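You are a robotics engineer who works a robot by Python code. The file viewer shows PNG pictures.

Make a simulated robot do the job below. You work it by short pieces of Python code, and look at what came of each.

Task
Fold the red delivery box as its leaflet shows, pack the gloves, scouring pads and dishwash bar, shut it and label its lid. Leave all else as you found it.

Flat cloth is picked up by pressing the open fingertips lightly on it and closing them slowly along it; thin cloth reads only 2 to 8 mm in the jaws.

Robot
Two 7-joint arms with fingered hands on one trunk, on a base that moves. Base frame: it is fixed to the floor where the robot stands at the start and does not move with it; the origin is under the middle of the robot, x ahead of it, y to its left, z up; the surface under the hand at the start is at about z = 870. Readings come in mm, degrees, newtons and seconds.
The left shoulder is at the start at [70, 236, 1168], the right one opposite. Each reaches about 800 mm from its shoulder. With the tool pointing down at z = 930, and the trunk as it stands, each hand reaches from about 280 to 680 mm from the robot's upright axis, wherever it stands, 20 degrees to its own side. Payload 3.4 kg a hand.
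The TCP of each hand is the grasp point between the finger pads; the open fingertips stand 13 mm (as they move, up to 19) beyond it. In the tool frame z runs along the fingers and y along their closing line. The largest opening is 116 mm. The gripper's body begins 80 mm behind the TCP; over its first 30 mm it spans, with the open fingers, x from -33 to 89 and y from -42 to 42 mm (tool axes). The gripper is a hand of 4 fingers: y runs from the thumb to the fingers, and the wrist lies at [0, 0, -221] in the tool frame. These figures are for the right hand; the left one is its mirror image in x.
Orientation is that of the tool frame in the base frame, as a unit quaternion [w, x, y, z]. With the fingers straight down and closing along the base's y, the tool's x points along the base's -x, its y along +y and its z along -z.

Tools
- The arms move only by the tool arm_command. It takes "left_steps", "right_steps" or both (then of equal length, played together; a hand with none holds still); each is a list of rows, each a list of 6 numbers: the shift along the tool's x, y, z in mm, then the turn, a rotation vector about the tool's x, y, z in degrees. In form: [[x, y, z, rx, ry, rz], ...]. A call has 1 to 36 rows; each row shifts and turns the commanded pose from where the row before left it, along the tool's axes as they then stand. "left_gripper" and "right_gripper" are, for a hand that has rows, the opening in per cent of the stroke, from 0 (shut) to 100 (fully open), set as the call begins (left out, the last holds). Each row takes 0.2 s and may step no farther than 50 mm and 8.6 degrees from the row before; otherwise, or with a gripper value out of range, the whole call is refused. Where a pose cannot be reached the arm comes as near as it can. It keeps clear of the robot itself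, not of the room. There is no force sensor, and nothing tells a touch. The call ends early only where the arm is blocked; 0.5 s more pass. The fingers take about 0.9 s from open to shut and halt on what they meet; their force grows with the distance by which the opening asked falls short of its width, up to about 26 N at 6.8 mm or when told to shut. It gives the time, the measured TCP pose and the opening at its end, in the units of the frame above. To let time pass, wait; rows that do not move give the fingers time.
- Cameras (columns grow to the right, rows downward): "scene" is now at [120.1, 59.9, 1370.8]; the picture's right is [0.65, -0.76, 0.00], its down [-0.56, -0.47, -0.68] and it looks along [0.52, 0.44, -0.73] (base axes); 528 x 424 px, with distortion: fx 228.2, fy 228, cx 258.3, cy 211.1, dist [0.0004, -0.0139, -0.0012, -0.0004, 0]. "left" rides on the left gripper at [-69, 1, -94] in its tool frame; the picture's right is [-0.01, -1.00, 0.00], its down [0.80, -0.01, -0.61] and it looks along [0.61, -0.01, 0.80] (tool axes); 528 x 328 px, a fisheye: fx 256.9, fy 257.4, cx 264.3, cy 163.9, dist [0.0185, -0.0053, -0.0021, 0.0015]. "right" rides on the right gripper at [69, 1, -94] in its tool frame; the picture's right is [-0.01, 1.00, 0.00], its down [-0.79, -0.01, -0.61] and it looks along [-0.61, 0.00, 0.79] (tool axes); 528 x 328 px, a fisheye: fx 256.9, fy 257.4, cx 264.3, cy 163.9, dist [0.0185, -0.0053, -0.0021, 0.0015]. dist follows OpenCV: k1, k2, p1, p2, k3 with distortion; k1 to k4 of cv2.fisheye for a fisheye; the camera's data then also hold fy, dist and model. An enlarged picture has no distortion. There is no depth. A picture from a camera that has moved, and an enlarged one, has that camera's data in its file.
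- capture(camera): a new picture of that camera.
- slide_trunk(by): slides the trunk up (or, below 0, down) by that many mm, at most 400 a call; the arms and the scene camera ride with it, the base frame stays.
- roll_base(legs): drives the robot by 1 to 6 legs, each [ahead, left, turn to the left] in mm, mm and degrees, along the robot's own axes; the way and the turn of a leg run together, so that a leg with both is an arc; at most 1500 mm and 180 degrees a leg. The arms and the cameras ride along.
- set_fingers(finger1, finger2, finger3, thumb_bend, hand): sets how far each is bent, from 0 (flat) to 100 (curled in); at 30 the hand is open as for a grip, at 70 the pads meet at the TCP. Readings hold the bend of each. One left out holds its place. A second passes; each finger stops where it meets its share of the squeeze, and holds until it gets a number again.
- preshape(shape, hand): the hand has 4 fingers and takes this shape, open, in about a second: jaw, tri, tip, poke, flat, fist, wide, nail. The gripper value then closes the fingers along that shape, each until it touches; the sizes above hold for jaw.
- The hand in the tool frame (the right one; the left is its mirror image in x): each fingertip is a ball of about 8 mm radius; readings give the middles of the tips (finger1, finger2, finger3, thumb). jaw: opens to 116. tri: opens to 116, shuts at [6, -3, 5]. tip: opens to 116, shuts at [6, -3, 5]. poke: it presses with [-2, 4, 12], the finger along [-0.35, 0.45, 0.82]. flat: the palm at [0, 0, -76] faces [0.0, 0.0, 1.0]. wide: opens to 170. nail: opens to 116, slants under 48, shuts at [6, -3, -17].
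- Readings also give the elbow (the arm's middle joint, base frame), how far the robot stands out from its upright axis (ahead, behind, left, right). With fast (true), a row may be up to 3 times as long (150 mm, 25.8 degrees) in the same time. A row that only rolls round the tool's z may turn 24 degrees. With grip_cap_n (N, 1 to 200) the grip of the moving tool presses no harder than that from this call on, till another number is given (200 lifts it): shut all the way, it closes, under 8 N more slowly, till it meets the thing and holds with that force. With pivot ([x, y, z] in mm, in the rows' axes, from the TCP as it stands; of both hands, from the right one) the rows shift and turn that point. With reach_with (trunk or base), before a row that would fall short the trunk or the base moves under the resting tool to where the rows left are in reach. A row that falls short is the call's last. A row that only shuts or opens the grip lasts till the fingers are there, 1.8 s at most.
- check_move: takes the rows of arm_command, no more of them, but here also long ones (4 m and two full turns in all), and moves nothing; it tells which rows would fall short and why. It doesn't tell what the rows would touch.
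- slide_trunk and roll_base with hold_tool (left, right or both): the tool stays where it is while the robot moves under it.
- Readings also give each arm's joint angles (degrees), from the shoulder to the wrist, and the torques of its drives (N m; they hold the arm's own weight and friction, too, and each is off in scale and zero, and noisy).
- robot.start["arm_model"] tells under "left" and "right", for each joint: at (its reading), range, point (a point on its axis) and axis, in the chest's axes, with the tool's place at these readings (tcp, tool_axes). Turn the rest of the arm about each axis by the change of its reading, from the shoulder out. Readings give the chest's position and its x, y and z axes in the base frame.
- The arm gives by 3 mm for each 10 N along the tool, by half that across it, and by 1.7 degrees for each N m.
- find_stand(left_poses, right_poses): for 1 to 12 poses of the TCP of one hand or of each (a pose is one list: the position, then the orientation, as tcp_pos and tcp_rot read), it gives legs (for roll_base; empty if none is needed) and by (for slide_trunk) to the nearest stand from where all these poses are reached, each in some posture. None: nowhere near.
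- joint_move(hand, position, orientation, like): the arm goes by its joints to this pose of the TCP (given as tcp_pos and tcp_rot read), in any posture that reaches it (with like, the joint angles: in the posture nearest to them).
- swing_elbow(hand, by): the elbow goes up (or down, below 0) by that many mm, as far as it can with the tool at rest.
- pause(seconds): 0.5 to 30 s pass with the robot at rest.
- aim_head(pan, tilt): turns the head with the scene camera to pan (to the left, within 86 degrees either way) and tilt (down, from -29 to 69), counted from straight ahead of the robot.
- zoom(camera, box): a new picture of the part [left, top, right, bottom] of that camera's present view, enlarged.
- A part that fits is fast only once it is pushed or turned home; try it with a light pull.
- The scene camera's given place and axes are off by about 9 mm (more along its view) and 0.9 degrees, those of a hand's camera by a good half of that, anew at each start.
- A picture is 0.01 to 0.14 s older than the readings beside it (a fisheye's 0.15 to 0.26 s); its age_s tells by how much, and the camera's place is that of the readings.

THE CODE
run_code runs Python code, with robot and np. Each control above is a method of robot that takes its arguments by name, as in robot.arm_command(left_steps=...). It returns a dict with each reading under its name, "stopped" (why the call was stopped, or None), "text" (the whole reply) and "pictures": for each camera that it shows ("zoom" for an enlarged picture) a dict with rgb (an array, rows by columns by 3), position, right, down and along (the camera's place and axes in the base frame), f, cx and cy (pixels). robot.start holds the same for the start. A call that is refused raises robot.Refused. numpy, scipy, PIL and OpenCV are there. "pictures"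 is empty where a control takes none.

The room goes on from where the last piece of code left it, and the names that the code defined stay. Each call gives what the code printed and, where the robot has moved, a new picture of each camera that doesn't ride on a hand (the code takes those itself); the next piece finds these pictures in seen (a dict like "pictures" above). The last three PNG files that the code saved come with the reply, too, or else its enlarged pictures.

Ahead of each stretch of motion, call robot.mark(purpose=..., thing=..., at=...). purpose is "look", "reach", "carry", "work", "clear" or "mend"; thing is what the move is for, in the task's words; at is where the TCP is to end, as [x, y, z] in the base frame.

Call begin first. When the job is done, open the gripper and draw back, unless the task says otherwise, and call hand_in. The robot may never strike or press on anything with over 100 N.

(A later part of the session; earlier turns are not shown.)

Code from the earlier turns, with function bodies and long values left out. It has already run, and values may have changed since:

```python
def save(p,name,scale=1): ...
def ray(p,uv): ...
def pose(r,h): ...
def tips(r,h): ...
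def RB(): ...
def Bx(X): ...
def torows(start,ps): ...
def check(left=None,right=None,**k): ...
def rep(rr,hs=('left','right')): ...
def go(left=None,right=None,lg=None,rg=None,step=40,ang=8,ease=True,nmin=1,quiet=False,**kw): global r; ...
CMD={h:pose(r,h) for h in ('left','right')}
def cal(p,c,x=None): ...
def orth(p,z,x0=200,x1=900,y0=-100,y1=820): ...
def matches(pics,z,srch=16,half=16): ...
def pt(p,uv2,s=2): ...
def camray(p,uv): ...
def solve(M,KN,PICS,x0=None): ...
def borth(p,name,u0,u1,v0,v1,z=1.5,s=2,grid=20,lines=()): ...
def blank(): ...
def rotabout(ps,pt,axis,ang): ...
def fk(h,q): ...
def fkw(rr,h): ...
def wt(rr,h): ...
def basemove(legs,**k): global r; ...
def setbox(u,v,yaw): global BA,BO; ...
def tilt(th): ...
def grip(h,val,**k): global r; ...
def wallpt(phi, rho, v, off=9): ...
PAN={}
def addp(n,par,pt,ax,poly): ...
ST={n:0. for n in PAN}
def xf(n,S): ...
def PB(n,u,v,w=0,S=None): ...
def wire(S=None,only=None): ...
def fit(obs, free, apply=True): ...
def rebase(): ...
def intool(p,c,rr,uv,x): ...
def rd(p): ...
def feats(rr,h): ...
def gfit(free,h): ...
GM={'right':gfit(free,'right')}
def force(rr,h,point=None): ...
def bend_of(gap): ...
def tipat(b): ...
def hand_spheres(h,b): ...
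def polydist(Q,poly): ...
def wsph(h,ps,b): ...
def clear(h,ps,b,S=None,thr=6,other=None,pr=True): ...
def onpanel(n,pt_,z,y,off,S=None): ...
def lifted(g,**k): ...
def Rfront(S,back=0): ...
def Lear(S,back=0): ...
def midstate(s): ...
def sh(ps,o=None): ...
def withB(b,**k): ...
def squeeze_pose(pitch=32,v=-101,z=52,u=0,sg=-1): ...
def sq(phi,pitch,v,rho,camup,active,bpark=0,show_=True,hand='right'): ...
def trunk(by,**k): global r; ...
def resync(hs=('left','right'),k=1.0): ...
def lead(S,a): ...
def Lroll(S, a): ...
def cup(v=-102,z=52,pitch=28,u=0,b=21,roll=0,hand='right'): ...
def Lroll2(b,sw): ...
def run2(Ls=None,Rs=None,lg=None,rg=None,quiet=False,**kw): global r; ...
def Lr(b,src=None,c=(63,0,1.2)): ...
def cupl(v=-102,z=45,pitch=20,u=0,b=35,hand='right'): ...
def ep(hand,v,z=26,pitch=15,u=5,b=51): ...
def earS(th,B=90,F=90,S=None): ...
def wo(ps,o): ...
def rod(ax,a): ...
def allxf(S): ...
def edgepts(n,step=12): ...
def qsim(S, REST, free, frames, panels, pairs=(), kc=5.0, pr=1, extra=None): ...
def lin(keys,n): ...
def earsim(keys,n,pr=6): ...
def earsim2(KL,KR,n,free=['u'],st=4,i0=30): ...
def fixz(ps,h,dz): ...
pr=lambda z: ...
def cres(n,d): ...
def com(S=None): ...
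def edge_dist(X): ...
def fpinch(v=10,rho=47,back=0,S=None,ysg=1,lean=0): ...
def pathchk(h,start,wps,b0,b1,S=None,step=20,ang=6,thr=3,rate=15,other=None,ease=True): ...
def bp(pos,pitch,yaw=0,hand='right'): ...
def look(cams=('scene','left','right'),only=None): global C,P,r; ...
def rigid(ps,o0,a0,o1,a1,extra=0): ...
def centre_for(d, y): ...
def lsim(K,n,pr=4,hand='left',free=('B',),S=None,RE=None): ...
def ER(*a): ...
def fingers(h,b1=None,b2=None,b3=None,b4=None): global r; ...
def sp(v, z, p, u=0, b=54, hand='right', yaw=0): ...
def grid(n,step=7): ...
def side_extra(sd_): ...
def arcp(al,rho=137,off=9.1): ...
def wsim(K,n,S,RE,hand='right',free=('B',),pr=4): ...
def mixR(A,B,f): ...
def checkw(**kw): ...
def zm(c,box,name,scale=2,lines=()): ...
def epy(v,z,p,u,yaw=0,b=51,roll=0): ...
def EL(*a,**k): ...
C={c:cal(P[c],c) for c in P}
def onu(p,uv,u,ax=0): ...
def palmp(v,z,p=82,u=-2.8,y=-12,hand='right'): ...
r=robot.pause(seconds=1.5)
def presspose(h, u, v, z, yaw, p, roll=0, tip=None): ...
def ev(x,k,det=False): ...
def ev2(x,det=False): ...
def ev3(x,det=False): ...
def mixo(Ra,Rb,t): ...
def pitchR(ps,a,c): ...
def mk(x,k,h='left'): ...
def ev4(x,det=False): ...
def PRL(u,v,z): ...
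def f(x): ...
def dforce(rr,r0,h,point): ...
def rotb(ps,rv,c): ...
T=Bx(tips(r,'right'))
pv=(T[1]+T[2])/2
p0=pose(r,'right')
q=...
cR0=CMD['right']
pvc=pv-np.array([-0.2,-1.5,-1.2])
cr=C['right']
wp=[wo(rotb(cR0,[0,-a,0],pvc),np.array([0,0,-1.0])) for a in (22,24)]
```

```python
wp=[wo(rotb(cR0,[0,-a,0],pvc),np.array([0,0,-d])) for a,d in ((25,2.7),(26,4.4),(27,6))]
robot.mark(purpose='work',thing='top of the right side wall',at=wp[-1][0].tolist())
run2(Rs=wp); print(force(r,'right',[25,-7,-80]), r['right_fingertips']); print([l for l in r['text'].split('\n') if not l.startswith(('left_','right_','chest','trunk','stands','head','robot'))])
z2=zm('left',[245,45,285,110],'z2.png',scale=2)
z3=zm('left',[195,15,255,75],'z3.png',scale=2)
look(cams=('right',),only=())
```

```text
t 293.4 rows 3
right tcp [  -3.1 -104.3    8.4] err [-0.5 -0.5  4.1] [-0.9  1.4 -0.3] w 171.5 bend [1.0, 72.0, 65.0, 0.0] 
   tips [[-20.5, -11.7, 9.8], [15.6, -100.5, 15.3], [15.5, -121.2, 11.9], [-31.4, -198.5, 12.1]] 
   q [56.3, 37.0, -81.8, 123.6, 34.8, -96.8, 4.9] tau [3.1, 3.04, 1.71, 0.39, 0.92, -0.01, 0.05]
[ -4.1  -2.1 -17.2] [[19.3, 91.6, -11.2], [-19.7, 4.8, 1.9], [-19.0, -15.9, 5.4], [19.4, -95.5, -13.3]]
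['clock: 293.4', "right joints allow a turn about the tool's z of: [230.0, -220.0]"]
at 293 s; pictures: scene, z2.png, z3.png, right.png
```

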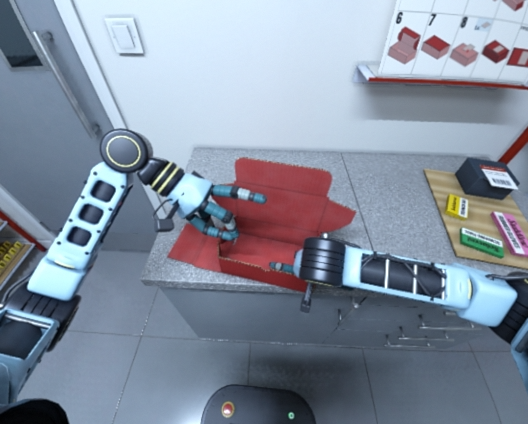

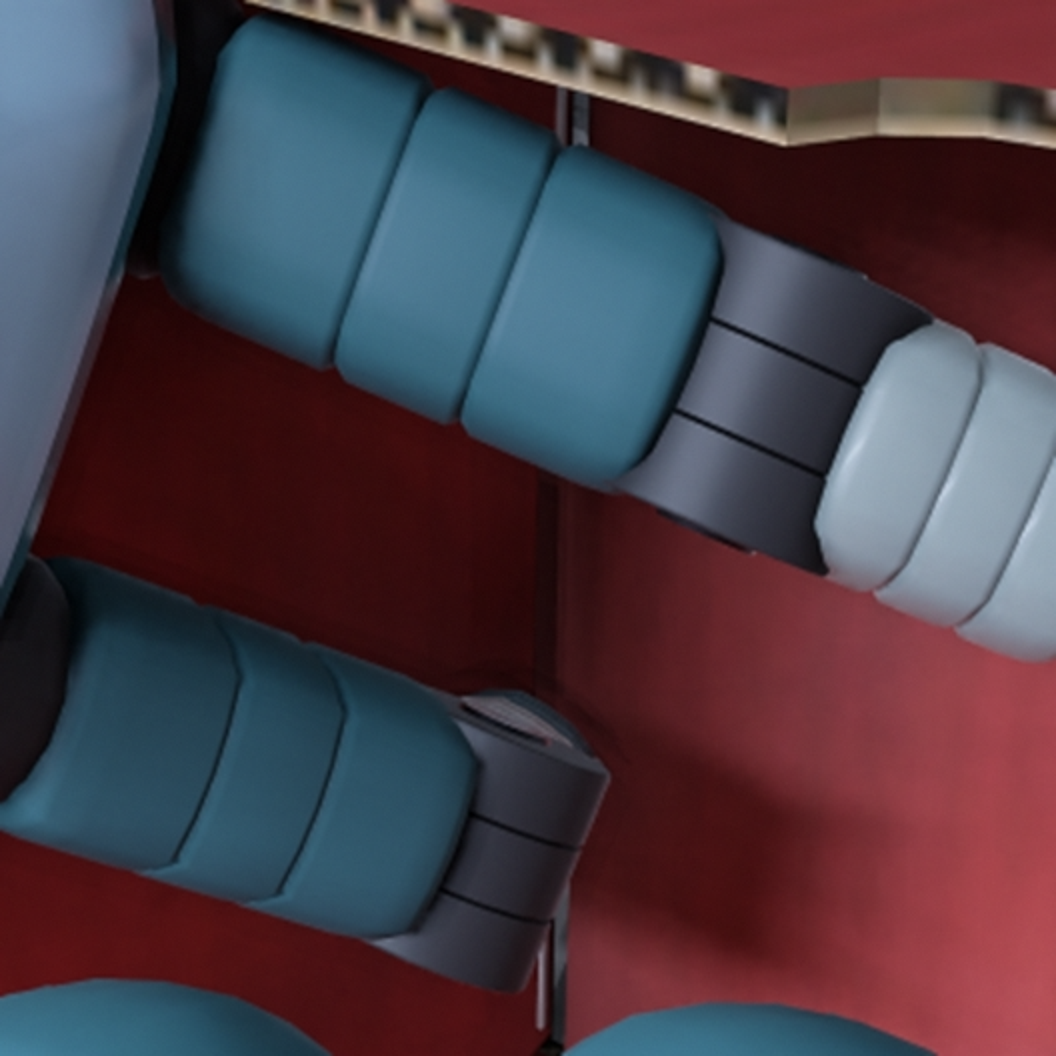

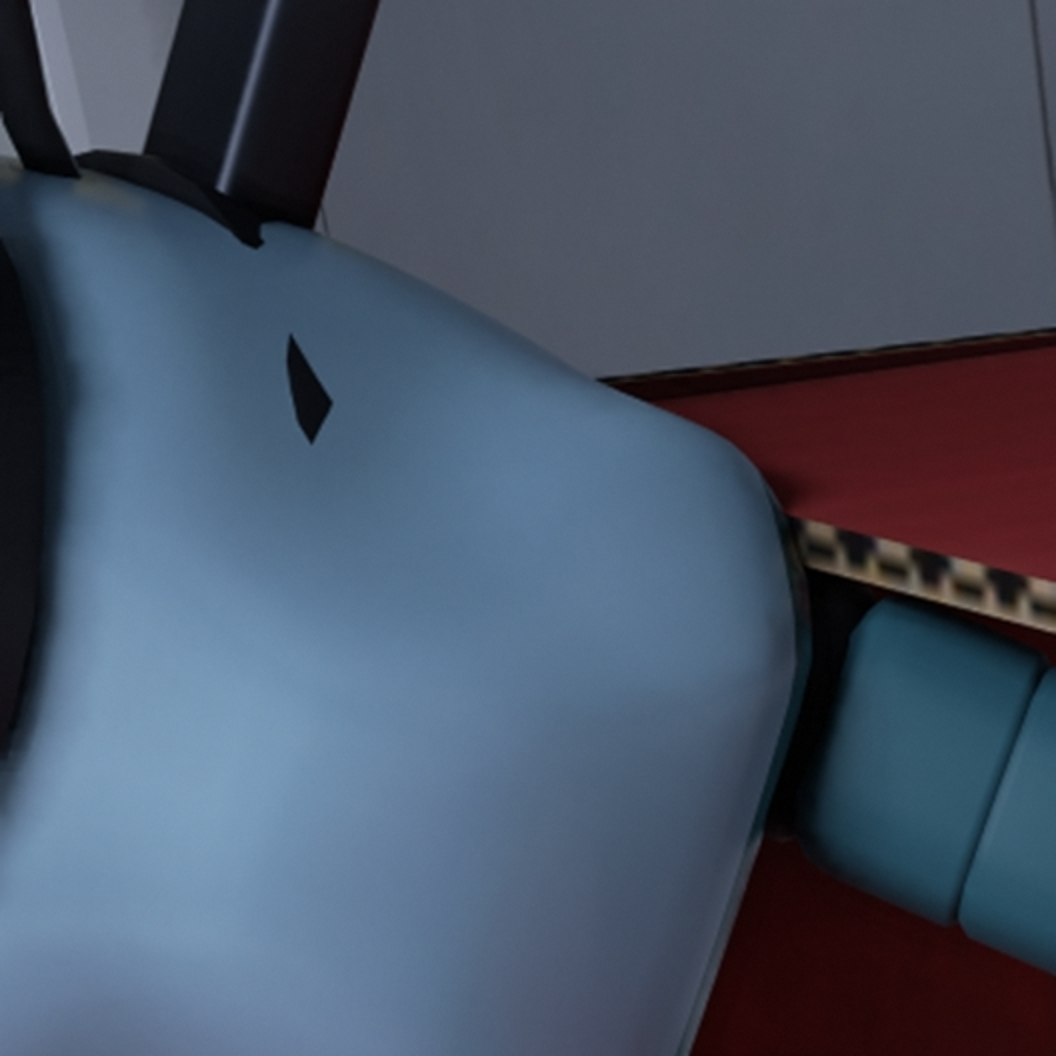

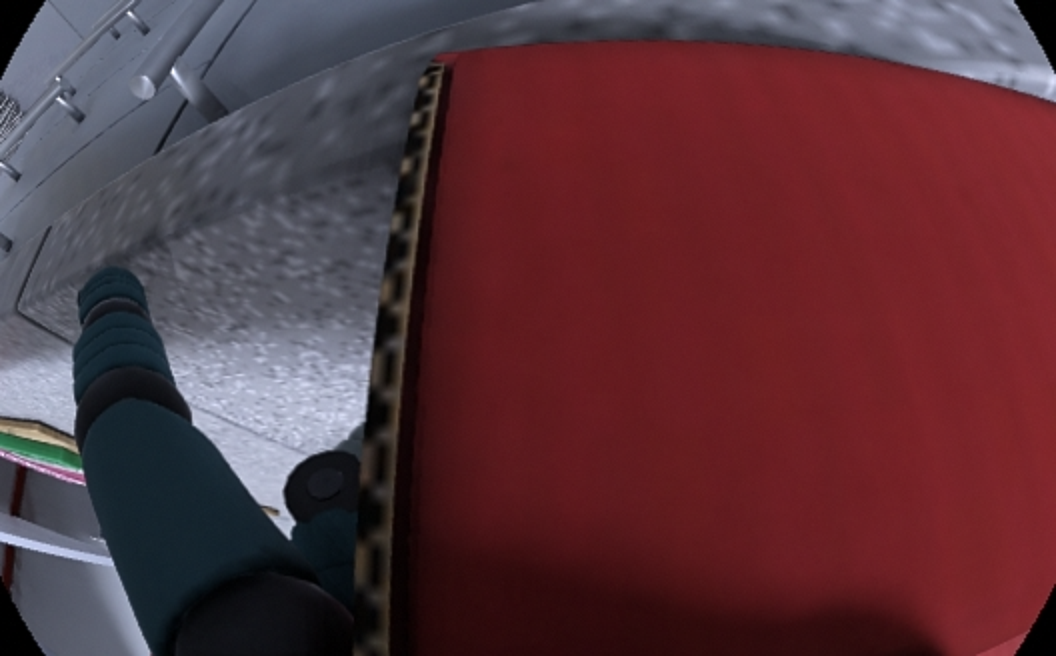

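```python
wp=[wo(rotb(cR0,[0,-a,0],pvc),np.array([0,0,-d])) for a,d in ((27.7,8.3),(28.4,10.6),(29,13))]
robot.mark(purpose='work',thing='top of the right side wall',at=wp[-1][0].tolist())
run2(Rs=wp); print(force(r,'right',[25,-7,-80]), r['right_fingertips']); print([l for l in r['text'].split('\n') if not l.startswith(('left_','right_','chest','trunk','stands','head','robot'))])
z2=zm('left',[245,45,285,110],'z2.png',scale=2)
z3=zm('left',[195,15,255,75],'z3.png',scale=2)
look(cams=('right',),only=())
```

```text
t 294.7 rows 3
right tcp [  -4.9 -102.6    5.6] err [-2.5  1.2  9. ] [-1.2  1.6 -0.1] w 173.7 bend [0.0, 73.0, 64.0, 0.0] 
   tips [[-22.3, -9.0, 7.5], [12.7, -98.8, 13.6], [14.3, -119.5, 8.7], [-33.0, -196.8, 8.8]] 
   q [55.9, 36.7, -82.9, 123.7, 32.2, -96.8, 5.5] tau [-1.85, 4.23, -2.79, -1.3, 2.28, -0.05, 0.08]
[ -8.3  -3.8 -31.7] [[18.4, 92.6, -12.4], [-19.1, 4.6, 1.0], [-19.1, -15.9, 6.7], [19.4, -95.5, -13.3]]
['clock: 294.7', "right joints allow a turn about the tool's z of: [230.0, -220.0]"]
at 295 s; pictures: scene, z2.png, z3.png, right.png
```

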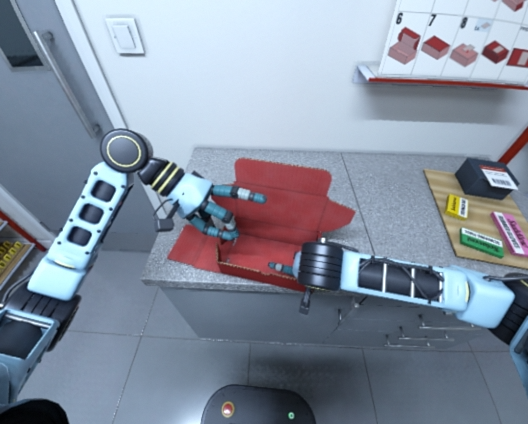

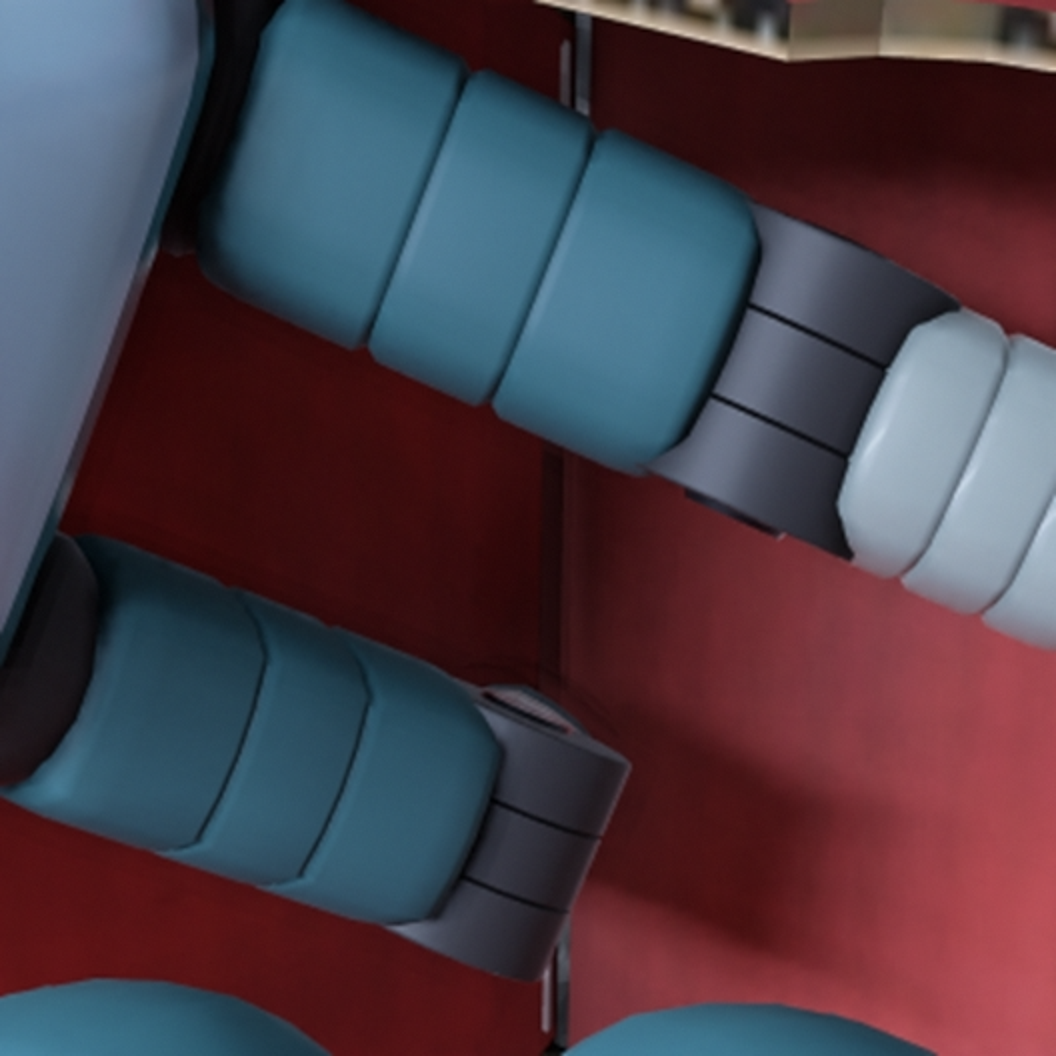

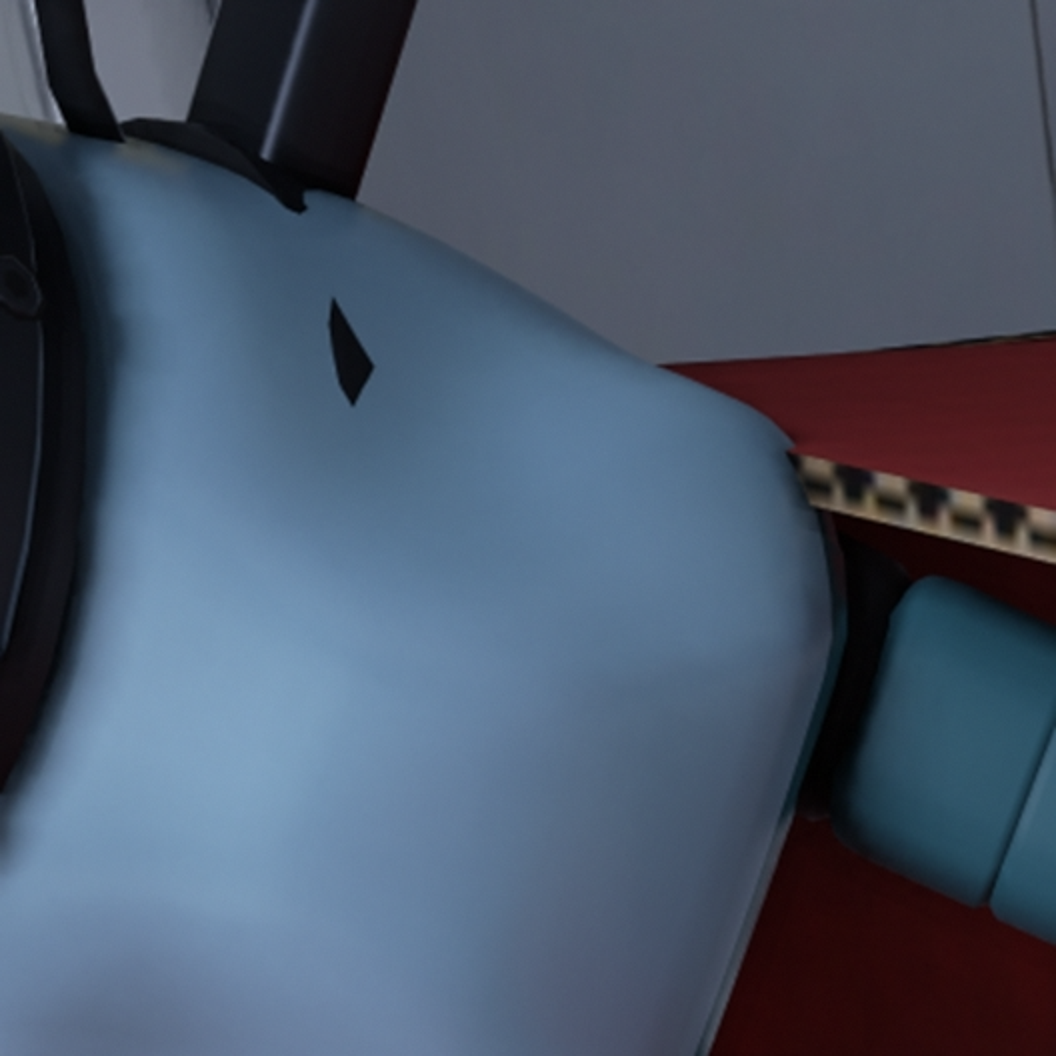

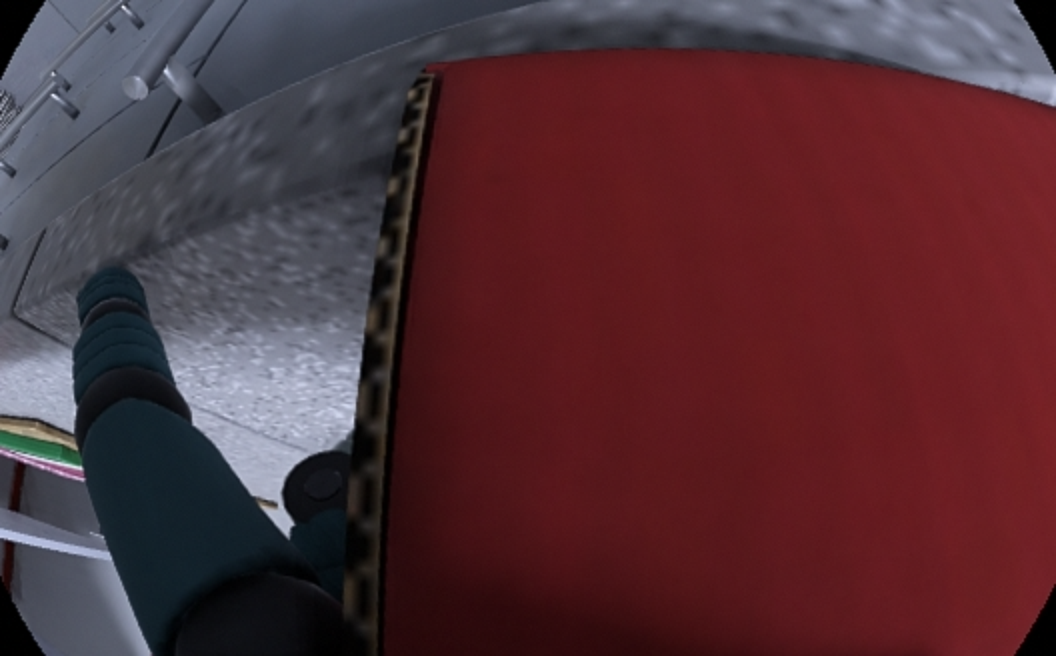

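```python
A,P_,p,R=fkw(r,'right')
res=np.array(r['right_joint torques'])-np.hstack([feats(r,'right'),np.eye(7)])@GM['right']
J=np.array([np.r_[np.cross(A[j],p-P_[j])/1000,A[j]] for j in range(7)]); w=np.array([1/.5,1/.5,1/.35,1/.3,1/.08,1/.08,1/.05])
Wr=np.linalg.lstsq(J*w[:,None],res*w,rcond=None)[0]; F=Wr[:3]@RB(); M=Wr[3:]@RB(); print(F.round(1),M.round(2),res.round(2))
x0=Bx(p)+1000*np.cross(F,M)/(F@F)
for z in (8,75): print('line of action at z',z,(x0+F*(z-x0[2])/F[2]).round(0))
p,R=pose(r,'right')
def ontool(pic,uv,ax,val):
    o=(pic['position']-p)@R; d=ray(pic,pt(None,uv))@R; return (o+d*(val-o[ax])/d[ax]).round(1)
for uv in ((790,450),(833,520),(846,600),(800,790),(715,1040)): print(uv,ontool(z3,uv,1,38))
print('F top',onu(z3,(1056,535),73.2,2).round(1))
for nm,x in (('25,-83',(25,-7,-83)),('pad',(12,-7,-76)),('0pad',(0,-7,-76)),('ball',(19,29,-79))): print(nm,Bx(p+R@np.array(x,float)).round(1))
z1=zm('right',[120,315,400,327],'z1.png',scale=2)
zs=zm('scene',[270,240,350,320],'z2.png',scale=2)
```

```text
[ -4.7  -5.  -30.1] [ 0.62 -1.33  0.42] [-11.25   2.96  -9.66  -3.57   2.7   -0.08  -0.05]
line of action at z 8 [ -50. -123.    8.]
line of action at z 75 [ -40. -112.   75.]
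(790, 450) [ 26.1  38.  -91. ]
(833, 520) [ 23.7  38.  -85.7]
(846, 600) [ 19.7  38.  -82.3]
(800, 790) [  7.4  38.  -80.3]
(715, 1040) [-10.2  38.  -79.6]
F top [-67.9 -34.9  73.2]
25,-83 [ -66.  -106.2   67.3]
pad [ -51.3 -107.    67.2]
0pad [ -40.7 -107.5   72.8]
ball [-57.1 -70.6  66.4]
at 295 s; pictures: z1.png, z2.png
```

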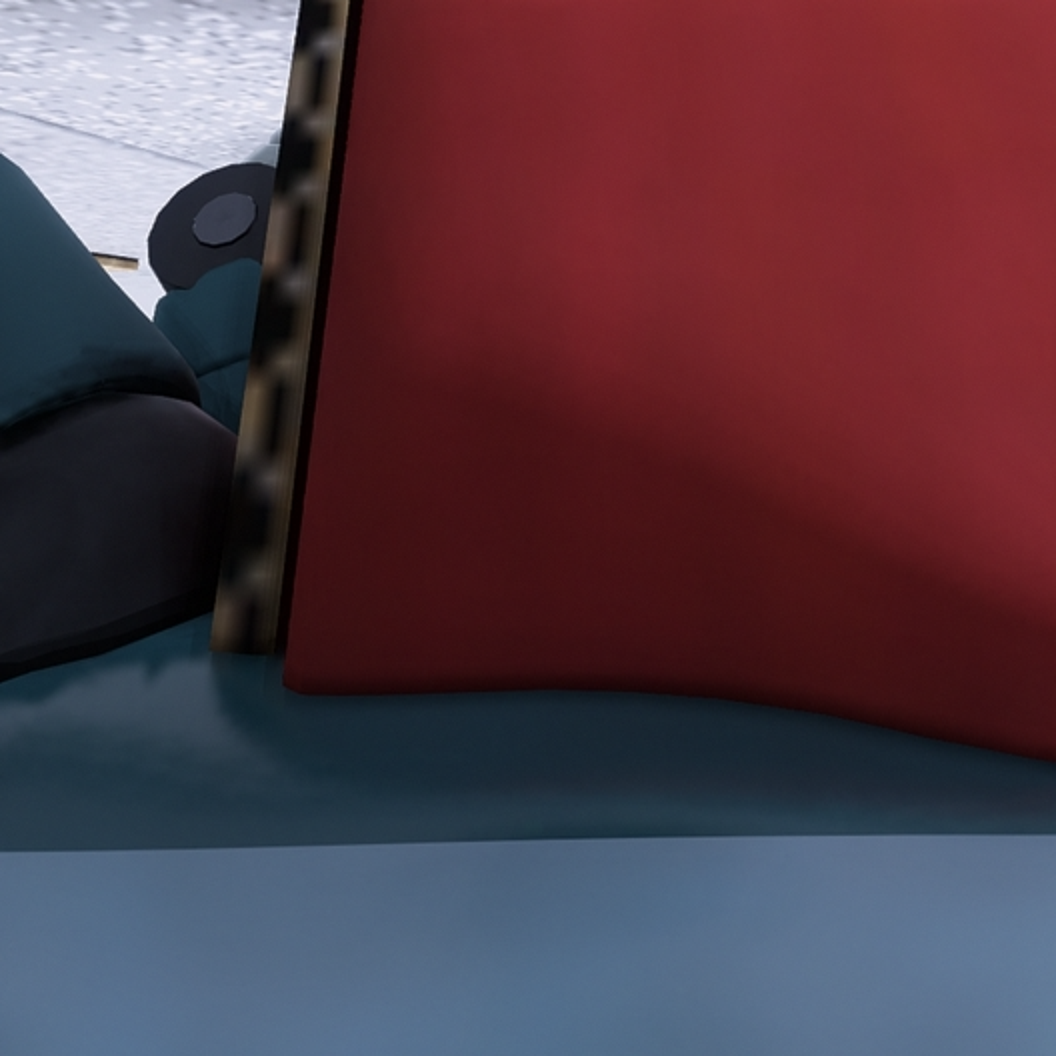

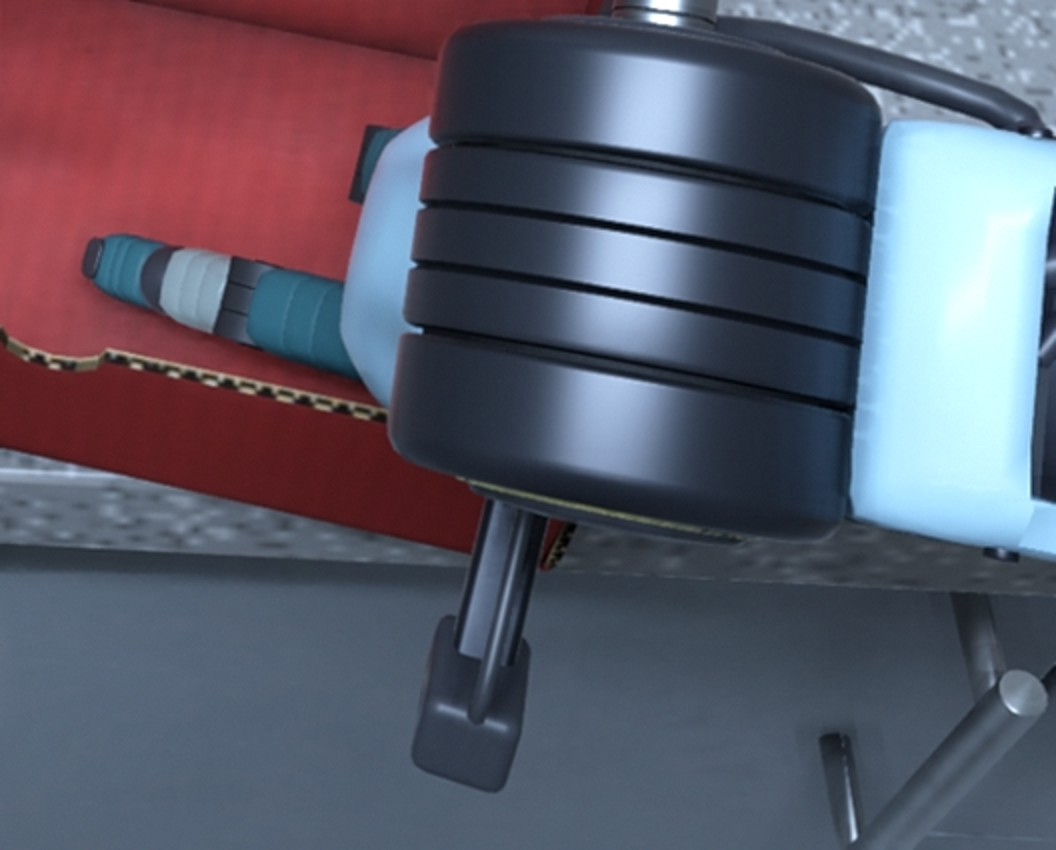

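```python
z2=zm('left',[258,40,276,58],'z2.png',scale=2)
z3=zm('left',[256,96,276,116],'z3.png',scale=2)
print(Bx(z2['position']))
```

```text
[-116.05179905  139.66200729  224.65001932]
at 295 s; pictures: z2.png, z3.png
```

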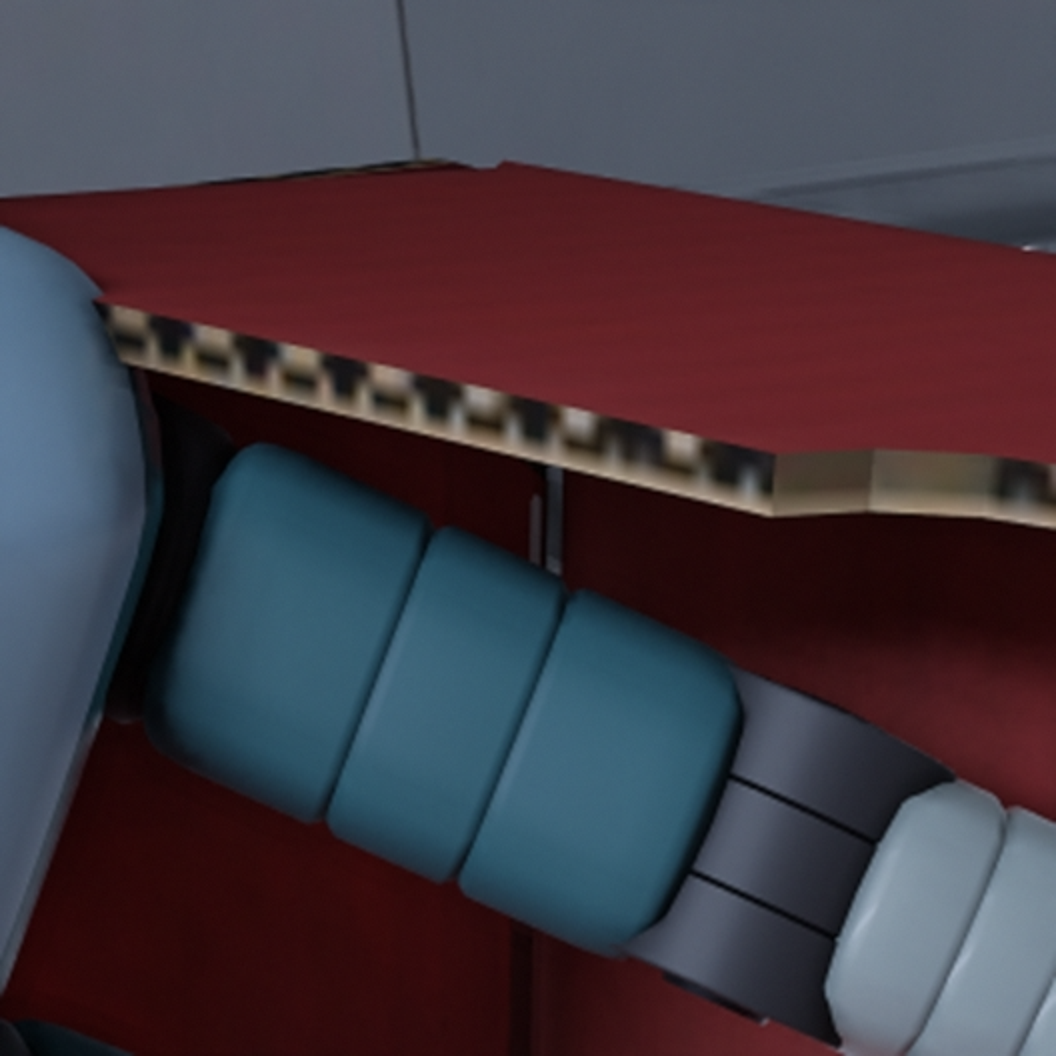

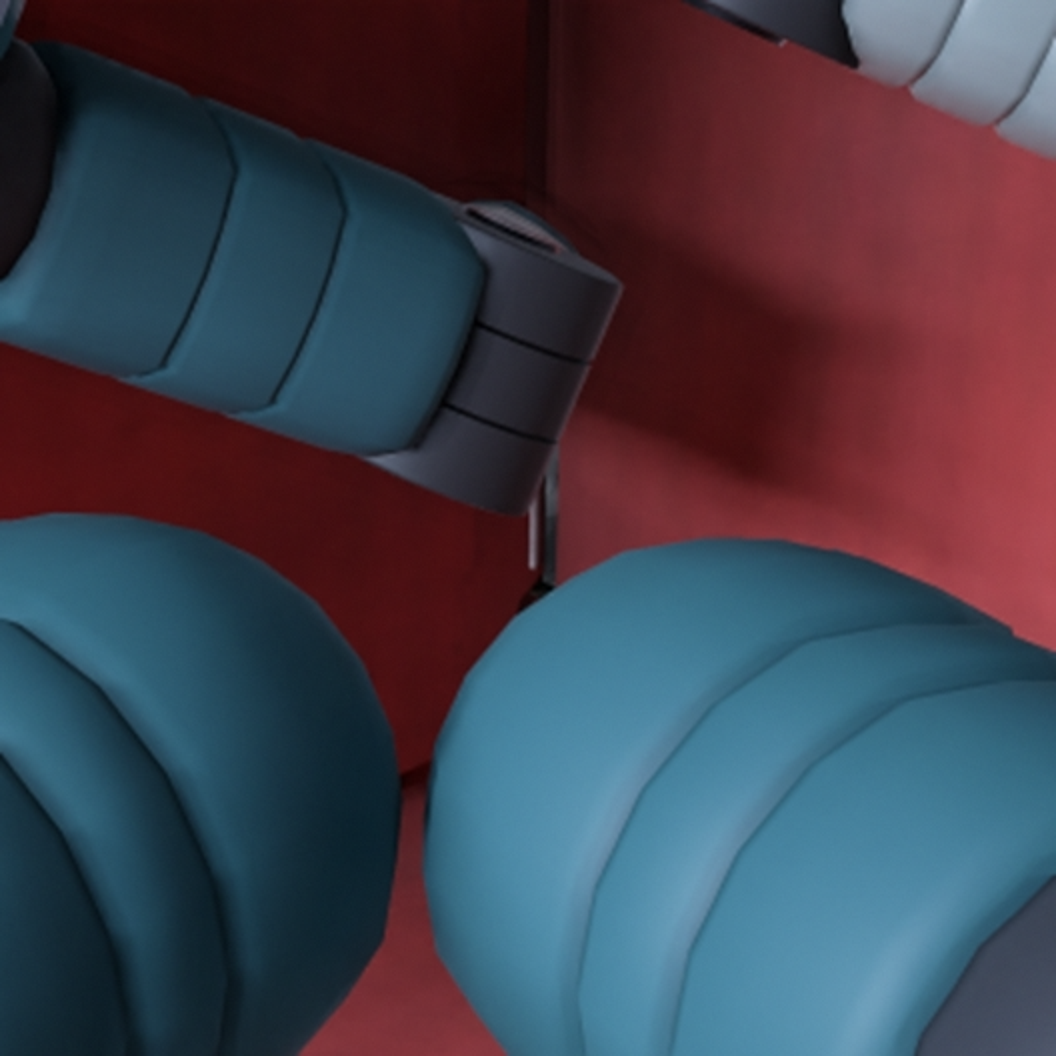

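```python
import inspect
look(only=())
rep(r)
print(force(r,'right',(0,0,-76)))
z=zm('left',[200,10,330,140],'zl.png')
save(C['scene'],'scene.png',2); save(C['left'],'left.png',2)
print(ST); print(PAN.keys())
for n,p in PAN.items(): print(n,p)
```

```text
left tcp [-45.2  71.8 170.8] err [-5.4  0.8 -1.2] [-0.  -0.4  0.4] w 1.6 bend [70.0, 4.0, 10.0, 70.0] 
   tips [[-63.5, 62.0, 173.9], [-24.9, 18.7, 243.2], [-27.3, 130.6, 111.3], [-62.7, 73.4, 160.7]] 
   q [33.8, 31.3, -19.5, 112.5, 91.2, -98.7, -45.3] tau [7.98, 2.22, 4.01, 3.76, 0.37, 0.24, 0.11]
right tcp [  -4.9 -102.6    5.6] err [-2.5  1.2  9. ] [-1.2  1.6 -0.1] w 173.7 bend [0.0, 73.0, 64.0, 0.0] 
   tips [[-22.3, -9.0, 7.5], [12.7, -98.8, 13.6], [14.3, -119.5, 8.7], [-33.0, -196.8, 8.8]] 
   q [55.9, 36.7, -82.9, 123.7, 32.2, -96.8, 5.5] tau [-1.85, 4.23, -2.79, -1.3, 2.28, -0.05, 0.08]
[ -4.8  -2.4 -30.5]
{'base': 0.0, 'F': np.float64(93.1604466993433), 'B': np.float64(88.74129403970232), 'lid': np.float64(0.0026208040539332346), 'tuck': 0.0, 'eFL': np.float64(65.43103774058925), 'eBL': np.float64(64.24909705183971), 'oL': np.float64(3.4151520573563654), 'sL': 0.0, 'iL': 0.0, 'fL': 0.0, 'eFR': 90, 'eBR': 90, 'oR': np.float64(90.38752184034317), 'sR': 58, 'iR': 122, 'fR': 0.0, 'u': 0.0, 'v': 0.0, 'yaw': 0.0, 'z': 0, 'pitch': 0, 'roll': 0}
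dict_keys(['base', 'F', 'B', 'lid', 'tuck', 'eFL', 'eBL', 'oL', 'sL', 'iL', 'fL', 'eFR', 'eBR', 'oR', 'sR', 'iR', 'fR'])
base {'par': None, 'pt': array([0., 0., 0.]), 'ax': array([0., 0., 0.]), 'poly': [(-63, -113), (-63, 113), (63, 113), (63, -113)]}
F {'par': 'base', 'pt': array([-63.,   0.,   0.]), 'ax': array([0., 1., 0.]), 'poly': [(-63, 110), (-135, 110), (-135, 11), (-126, 6), (-126, -6), (-135, -11), (-135, -110), (-63, -110)]}
B {'par': 'base', 'pt': array([63.,  0.,  0.]), 'ax': array([ 0., -1.,  0.]), 'poly': [(63, 110), (135, 110), (135, -110), (63, -110)]}
lid {'par': 'B', 'pt': array([135.,   0.,   0.]), 'ax': array([ 0., -1.,  0.]), 'poly': [(135, 102), (259, 102), (259, -102), (135, -102)]}
tuck {'par': 'lid', 'pt': array([259.,   0.,   0.]), 'ax': array([ 0., -1.,  0.]), 'poly': [(259, 96.5), (305, 96.5), (319, 91), (324.5, 77), (324.5, -77), (319, -91), (305, -96.5), (259, -96.5)]}
eFL {'par': 'F', 'pt': array([  0., 110.,   0.]), 'ax': array([1., 0., 0.]), 'poly': [(-66, 110), (-66, 165), (-70, 169), (-118, 169), (-131, 143), (-133, 110)]}
eBL {'par': 'B', 'pt': array([  0., 110.,   0.]), 'ax': array([1., 0., 0.]), 'poly': [(66, 110), (66, 165), (70, 169), (118, 169), (131, 143), (133, 110)]}
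oL {'par': 'base', 'pt': array([  0., 113.,   0.]), 'ax': array([1., 0., 0.]), 'poly': [(-64, 113), (-64, 185.5), (64, 185.5), (64, 113)]}
sL {'par': 'oL', 'pt': array([  0. , 185.5,   0. ]), 'ax': array([1., 0., 0.]), 'poly': [(-60, 185.5), (-60, 192), (60, 192), (60, 185.5)]}
iL {'par': 'sL', 'pt': array([  0., 192.,   0.]), 'ax': array([1., 0., 0.]), 'poly': [(-60, 192), (-58, 263), (-45, 263), (-43, 266), (-23, 266), (-21, 263), (21, 263), (23, 266), (43, 266), (45, 263), (58, 263), (60, 192)]}
fL {'par': 'lid', 'pt': array([  0., 102.,   0.]), 'ax': array([1., 0., 0.]), 'poly': [(137, 102), (140, 118), (157, 141), (190, 164), (229, 164), (250, 102)]}
eFR {'par': 'F', 'pt': array([   0., -110.,    0.]), 'ax': array([-1.,  0.,  0.]), 'poly': [(-66, -110), (-66, -165), (-70, -169), (-118, -169), (-131, -143), (-133, -110)]}
eBR {'par': 'B', 'pt': array([   0., -110.,    0.]), 'ax': array([-1.,  0.,  0.]), 'poly': [(66, -110), (66, -165), (70, -169), (118, -169), (131, -143), (133, -110)]}
oR {'par': 'base', 'pt': array([   0., -113.,    0.]), 'ax': array([-1.,  0.,  0.]), 'poly': [(-64, -113), (-64, -185.5), (64, -185.5), (64, -113)]}
sR {'par': 'oR', 'pt': array([   0. , -185.5,    0. ]), 'ax': array([-1.,  0.,  0.]), 'poly': [(-60, -185.5), (-60, -192), (60, -192), (60, -185.5)]}
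iR {'par': 'sR', 'pt': array([   0., -192.,    0.]), 'ax': array([-1.,  0.,  0.]), 'poly': [(-60, -192), (-58, -263), (-45, -263), (-43, -266), (-23, -266), (-21, -263), (21, -263), (23, -266), (43, -266), (45, -263), (58, -263), (60, -192)]}
fR {'par': 'lid', 'pt': array([   0., -102.,    0.]), 'ax': array([-1.,  0.,  0.]), 'poly': [(137, -102), (140, -118), (157, -141), (190, -164), (229, -164), (250, -102)]}
at 295 s; pictures: zl.png, scene.png, left.png
```

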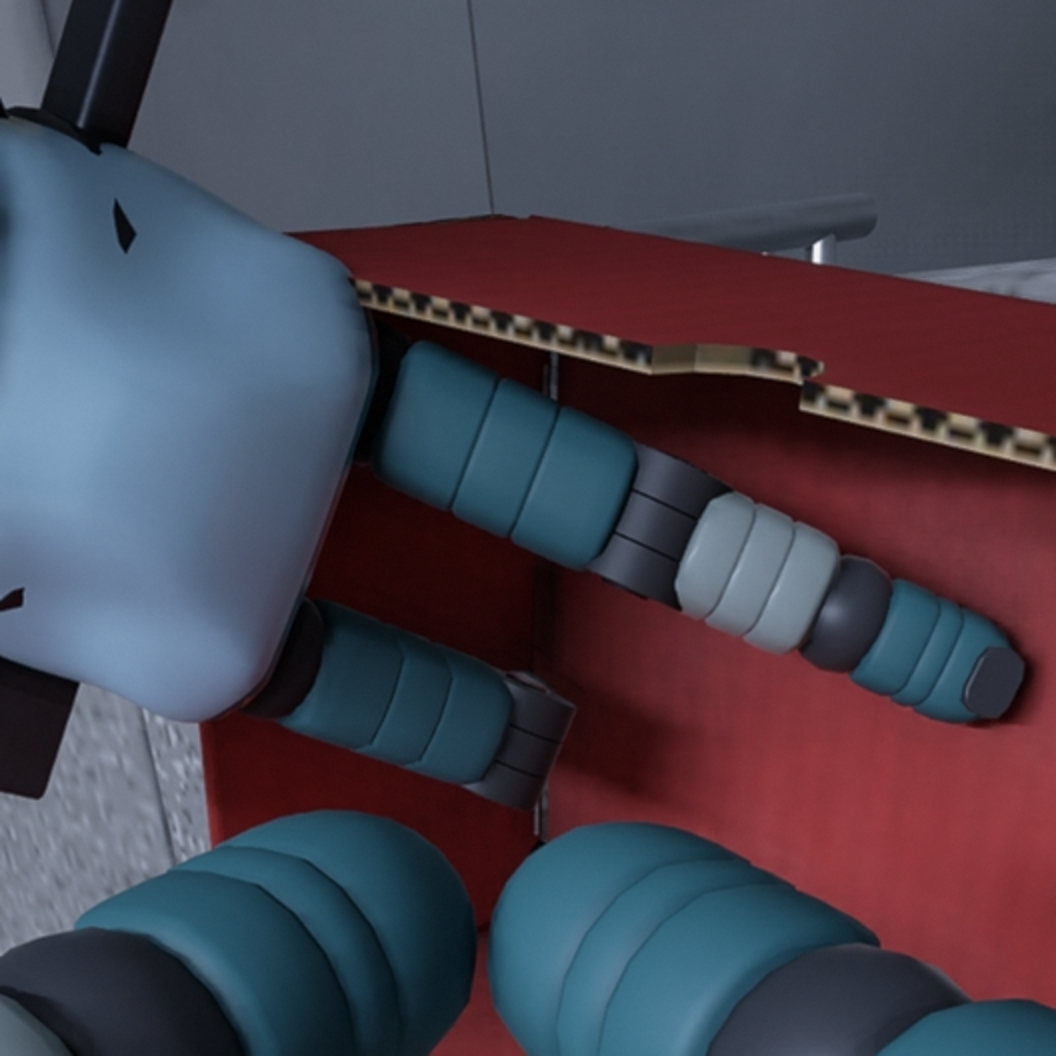

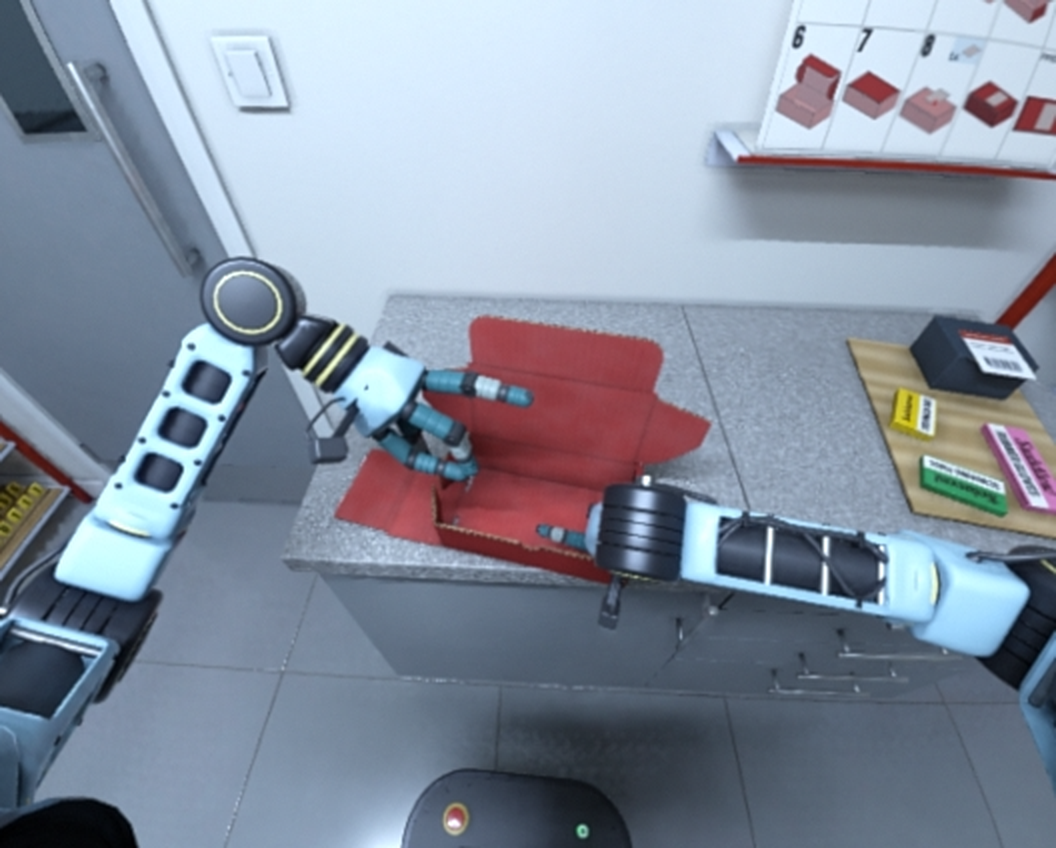

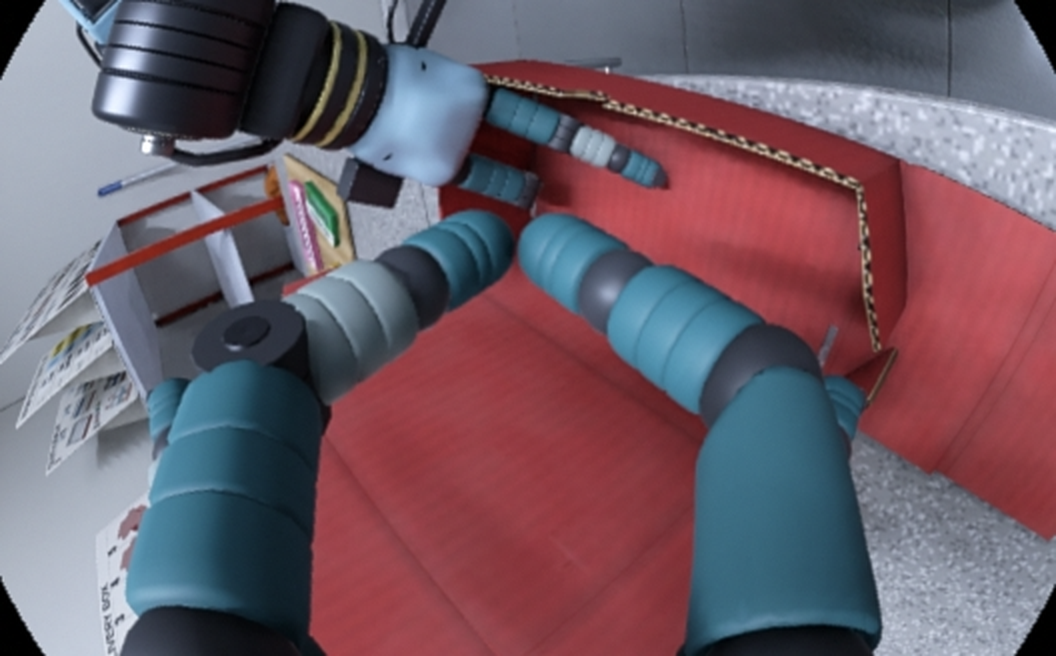

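```python
p,R=pose(r,'right')
for q in [(0,0,-76),(19,0,-76),(-19,0,-76),(19,25,-76),(19,-25,-76),(33,0,-76)]:
    print(q,Bx(p+R@np.array(q)).round(1))
print((RB().T@R).round(3))
z1=zm('left',[255,42,281,68],'z1.png')
z2=zm('left',[253,96,279,122],'z2.png')
z3=zm('left',[400,155,430,185],'z3.png')
```

```text
(0, 0, -76) [ -40.3 -100.5   72.8]
(19, 0, -76) [-57.1 -99.7  63.9]
(-19, 0, -76) [ -23.6 -101.3   81.7]
(19, 25, -76) [-55.9 -74.7  63.8]
(19, -25, -76) [ -58.4 -124.6   64. ]
(33, 0, -76) [-69.5 -99.1  57.4]
[[-0.883  0.05   0.467]
 [ 0.042  0.999 -0.028]
 [-0.467 -0.005 -0.884]]
at 295 s; pictures: z1.png, z2.png, z3.png
```

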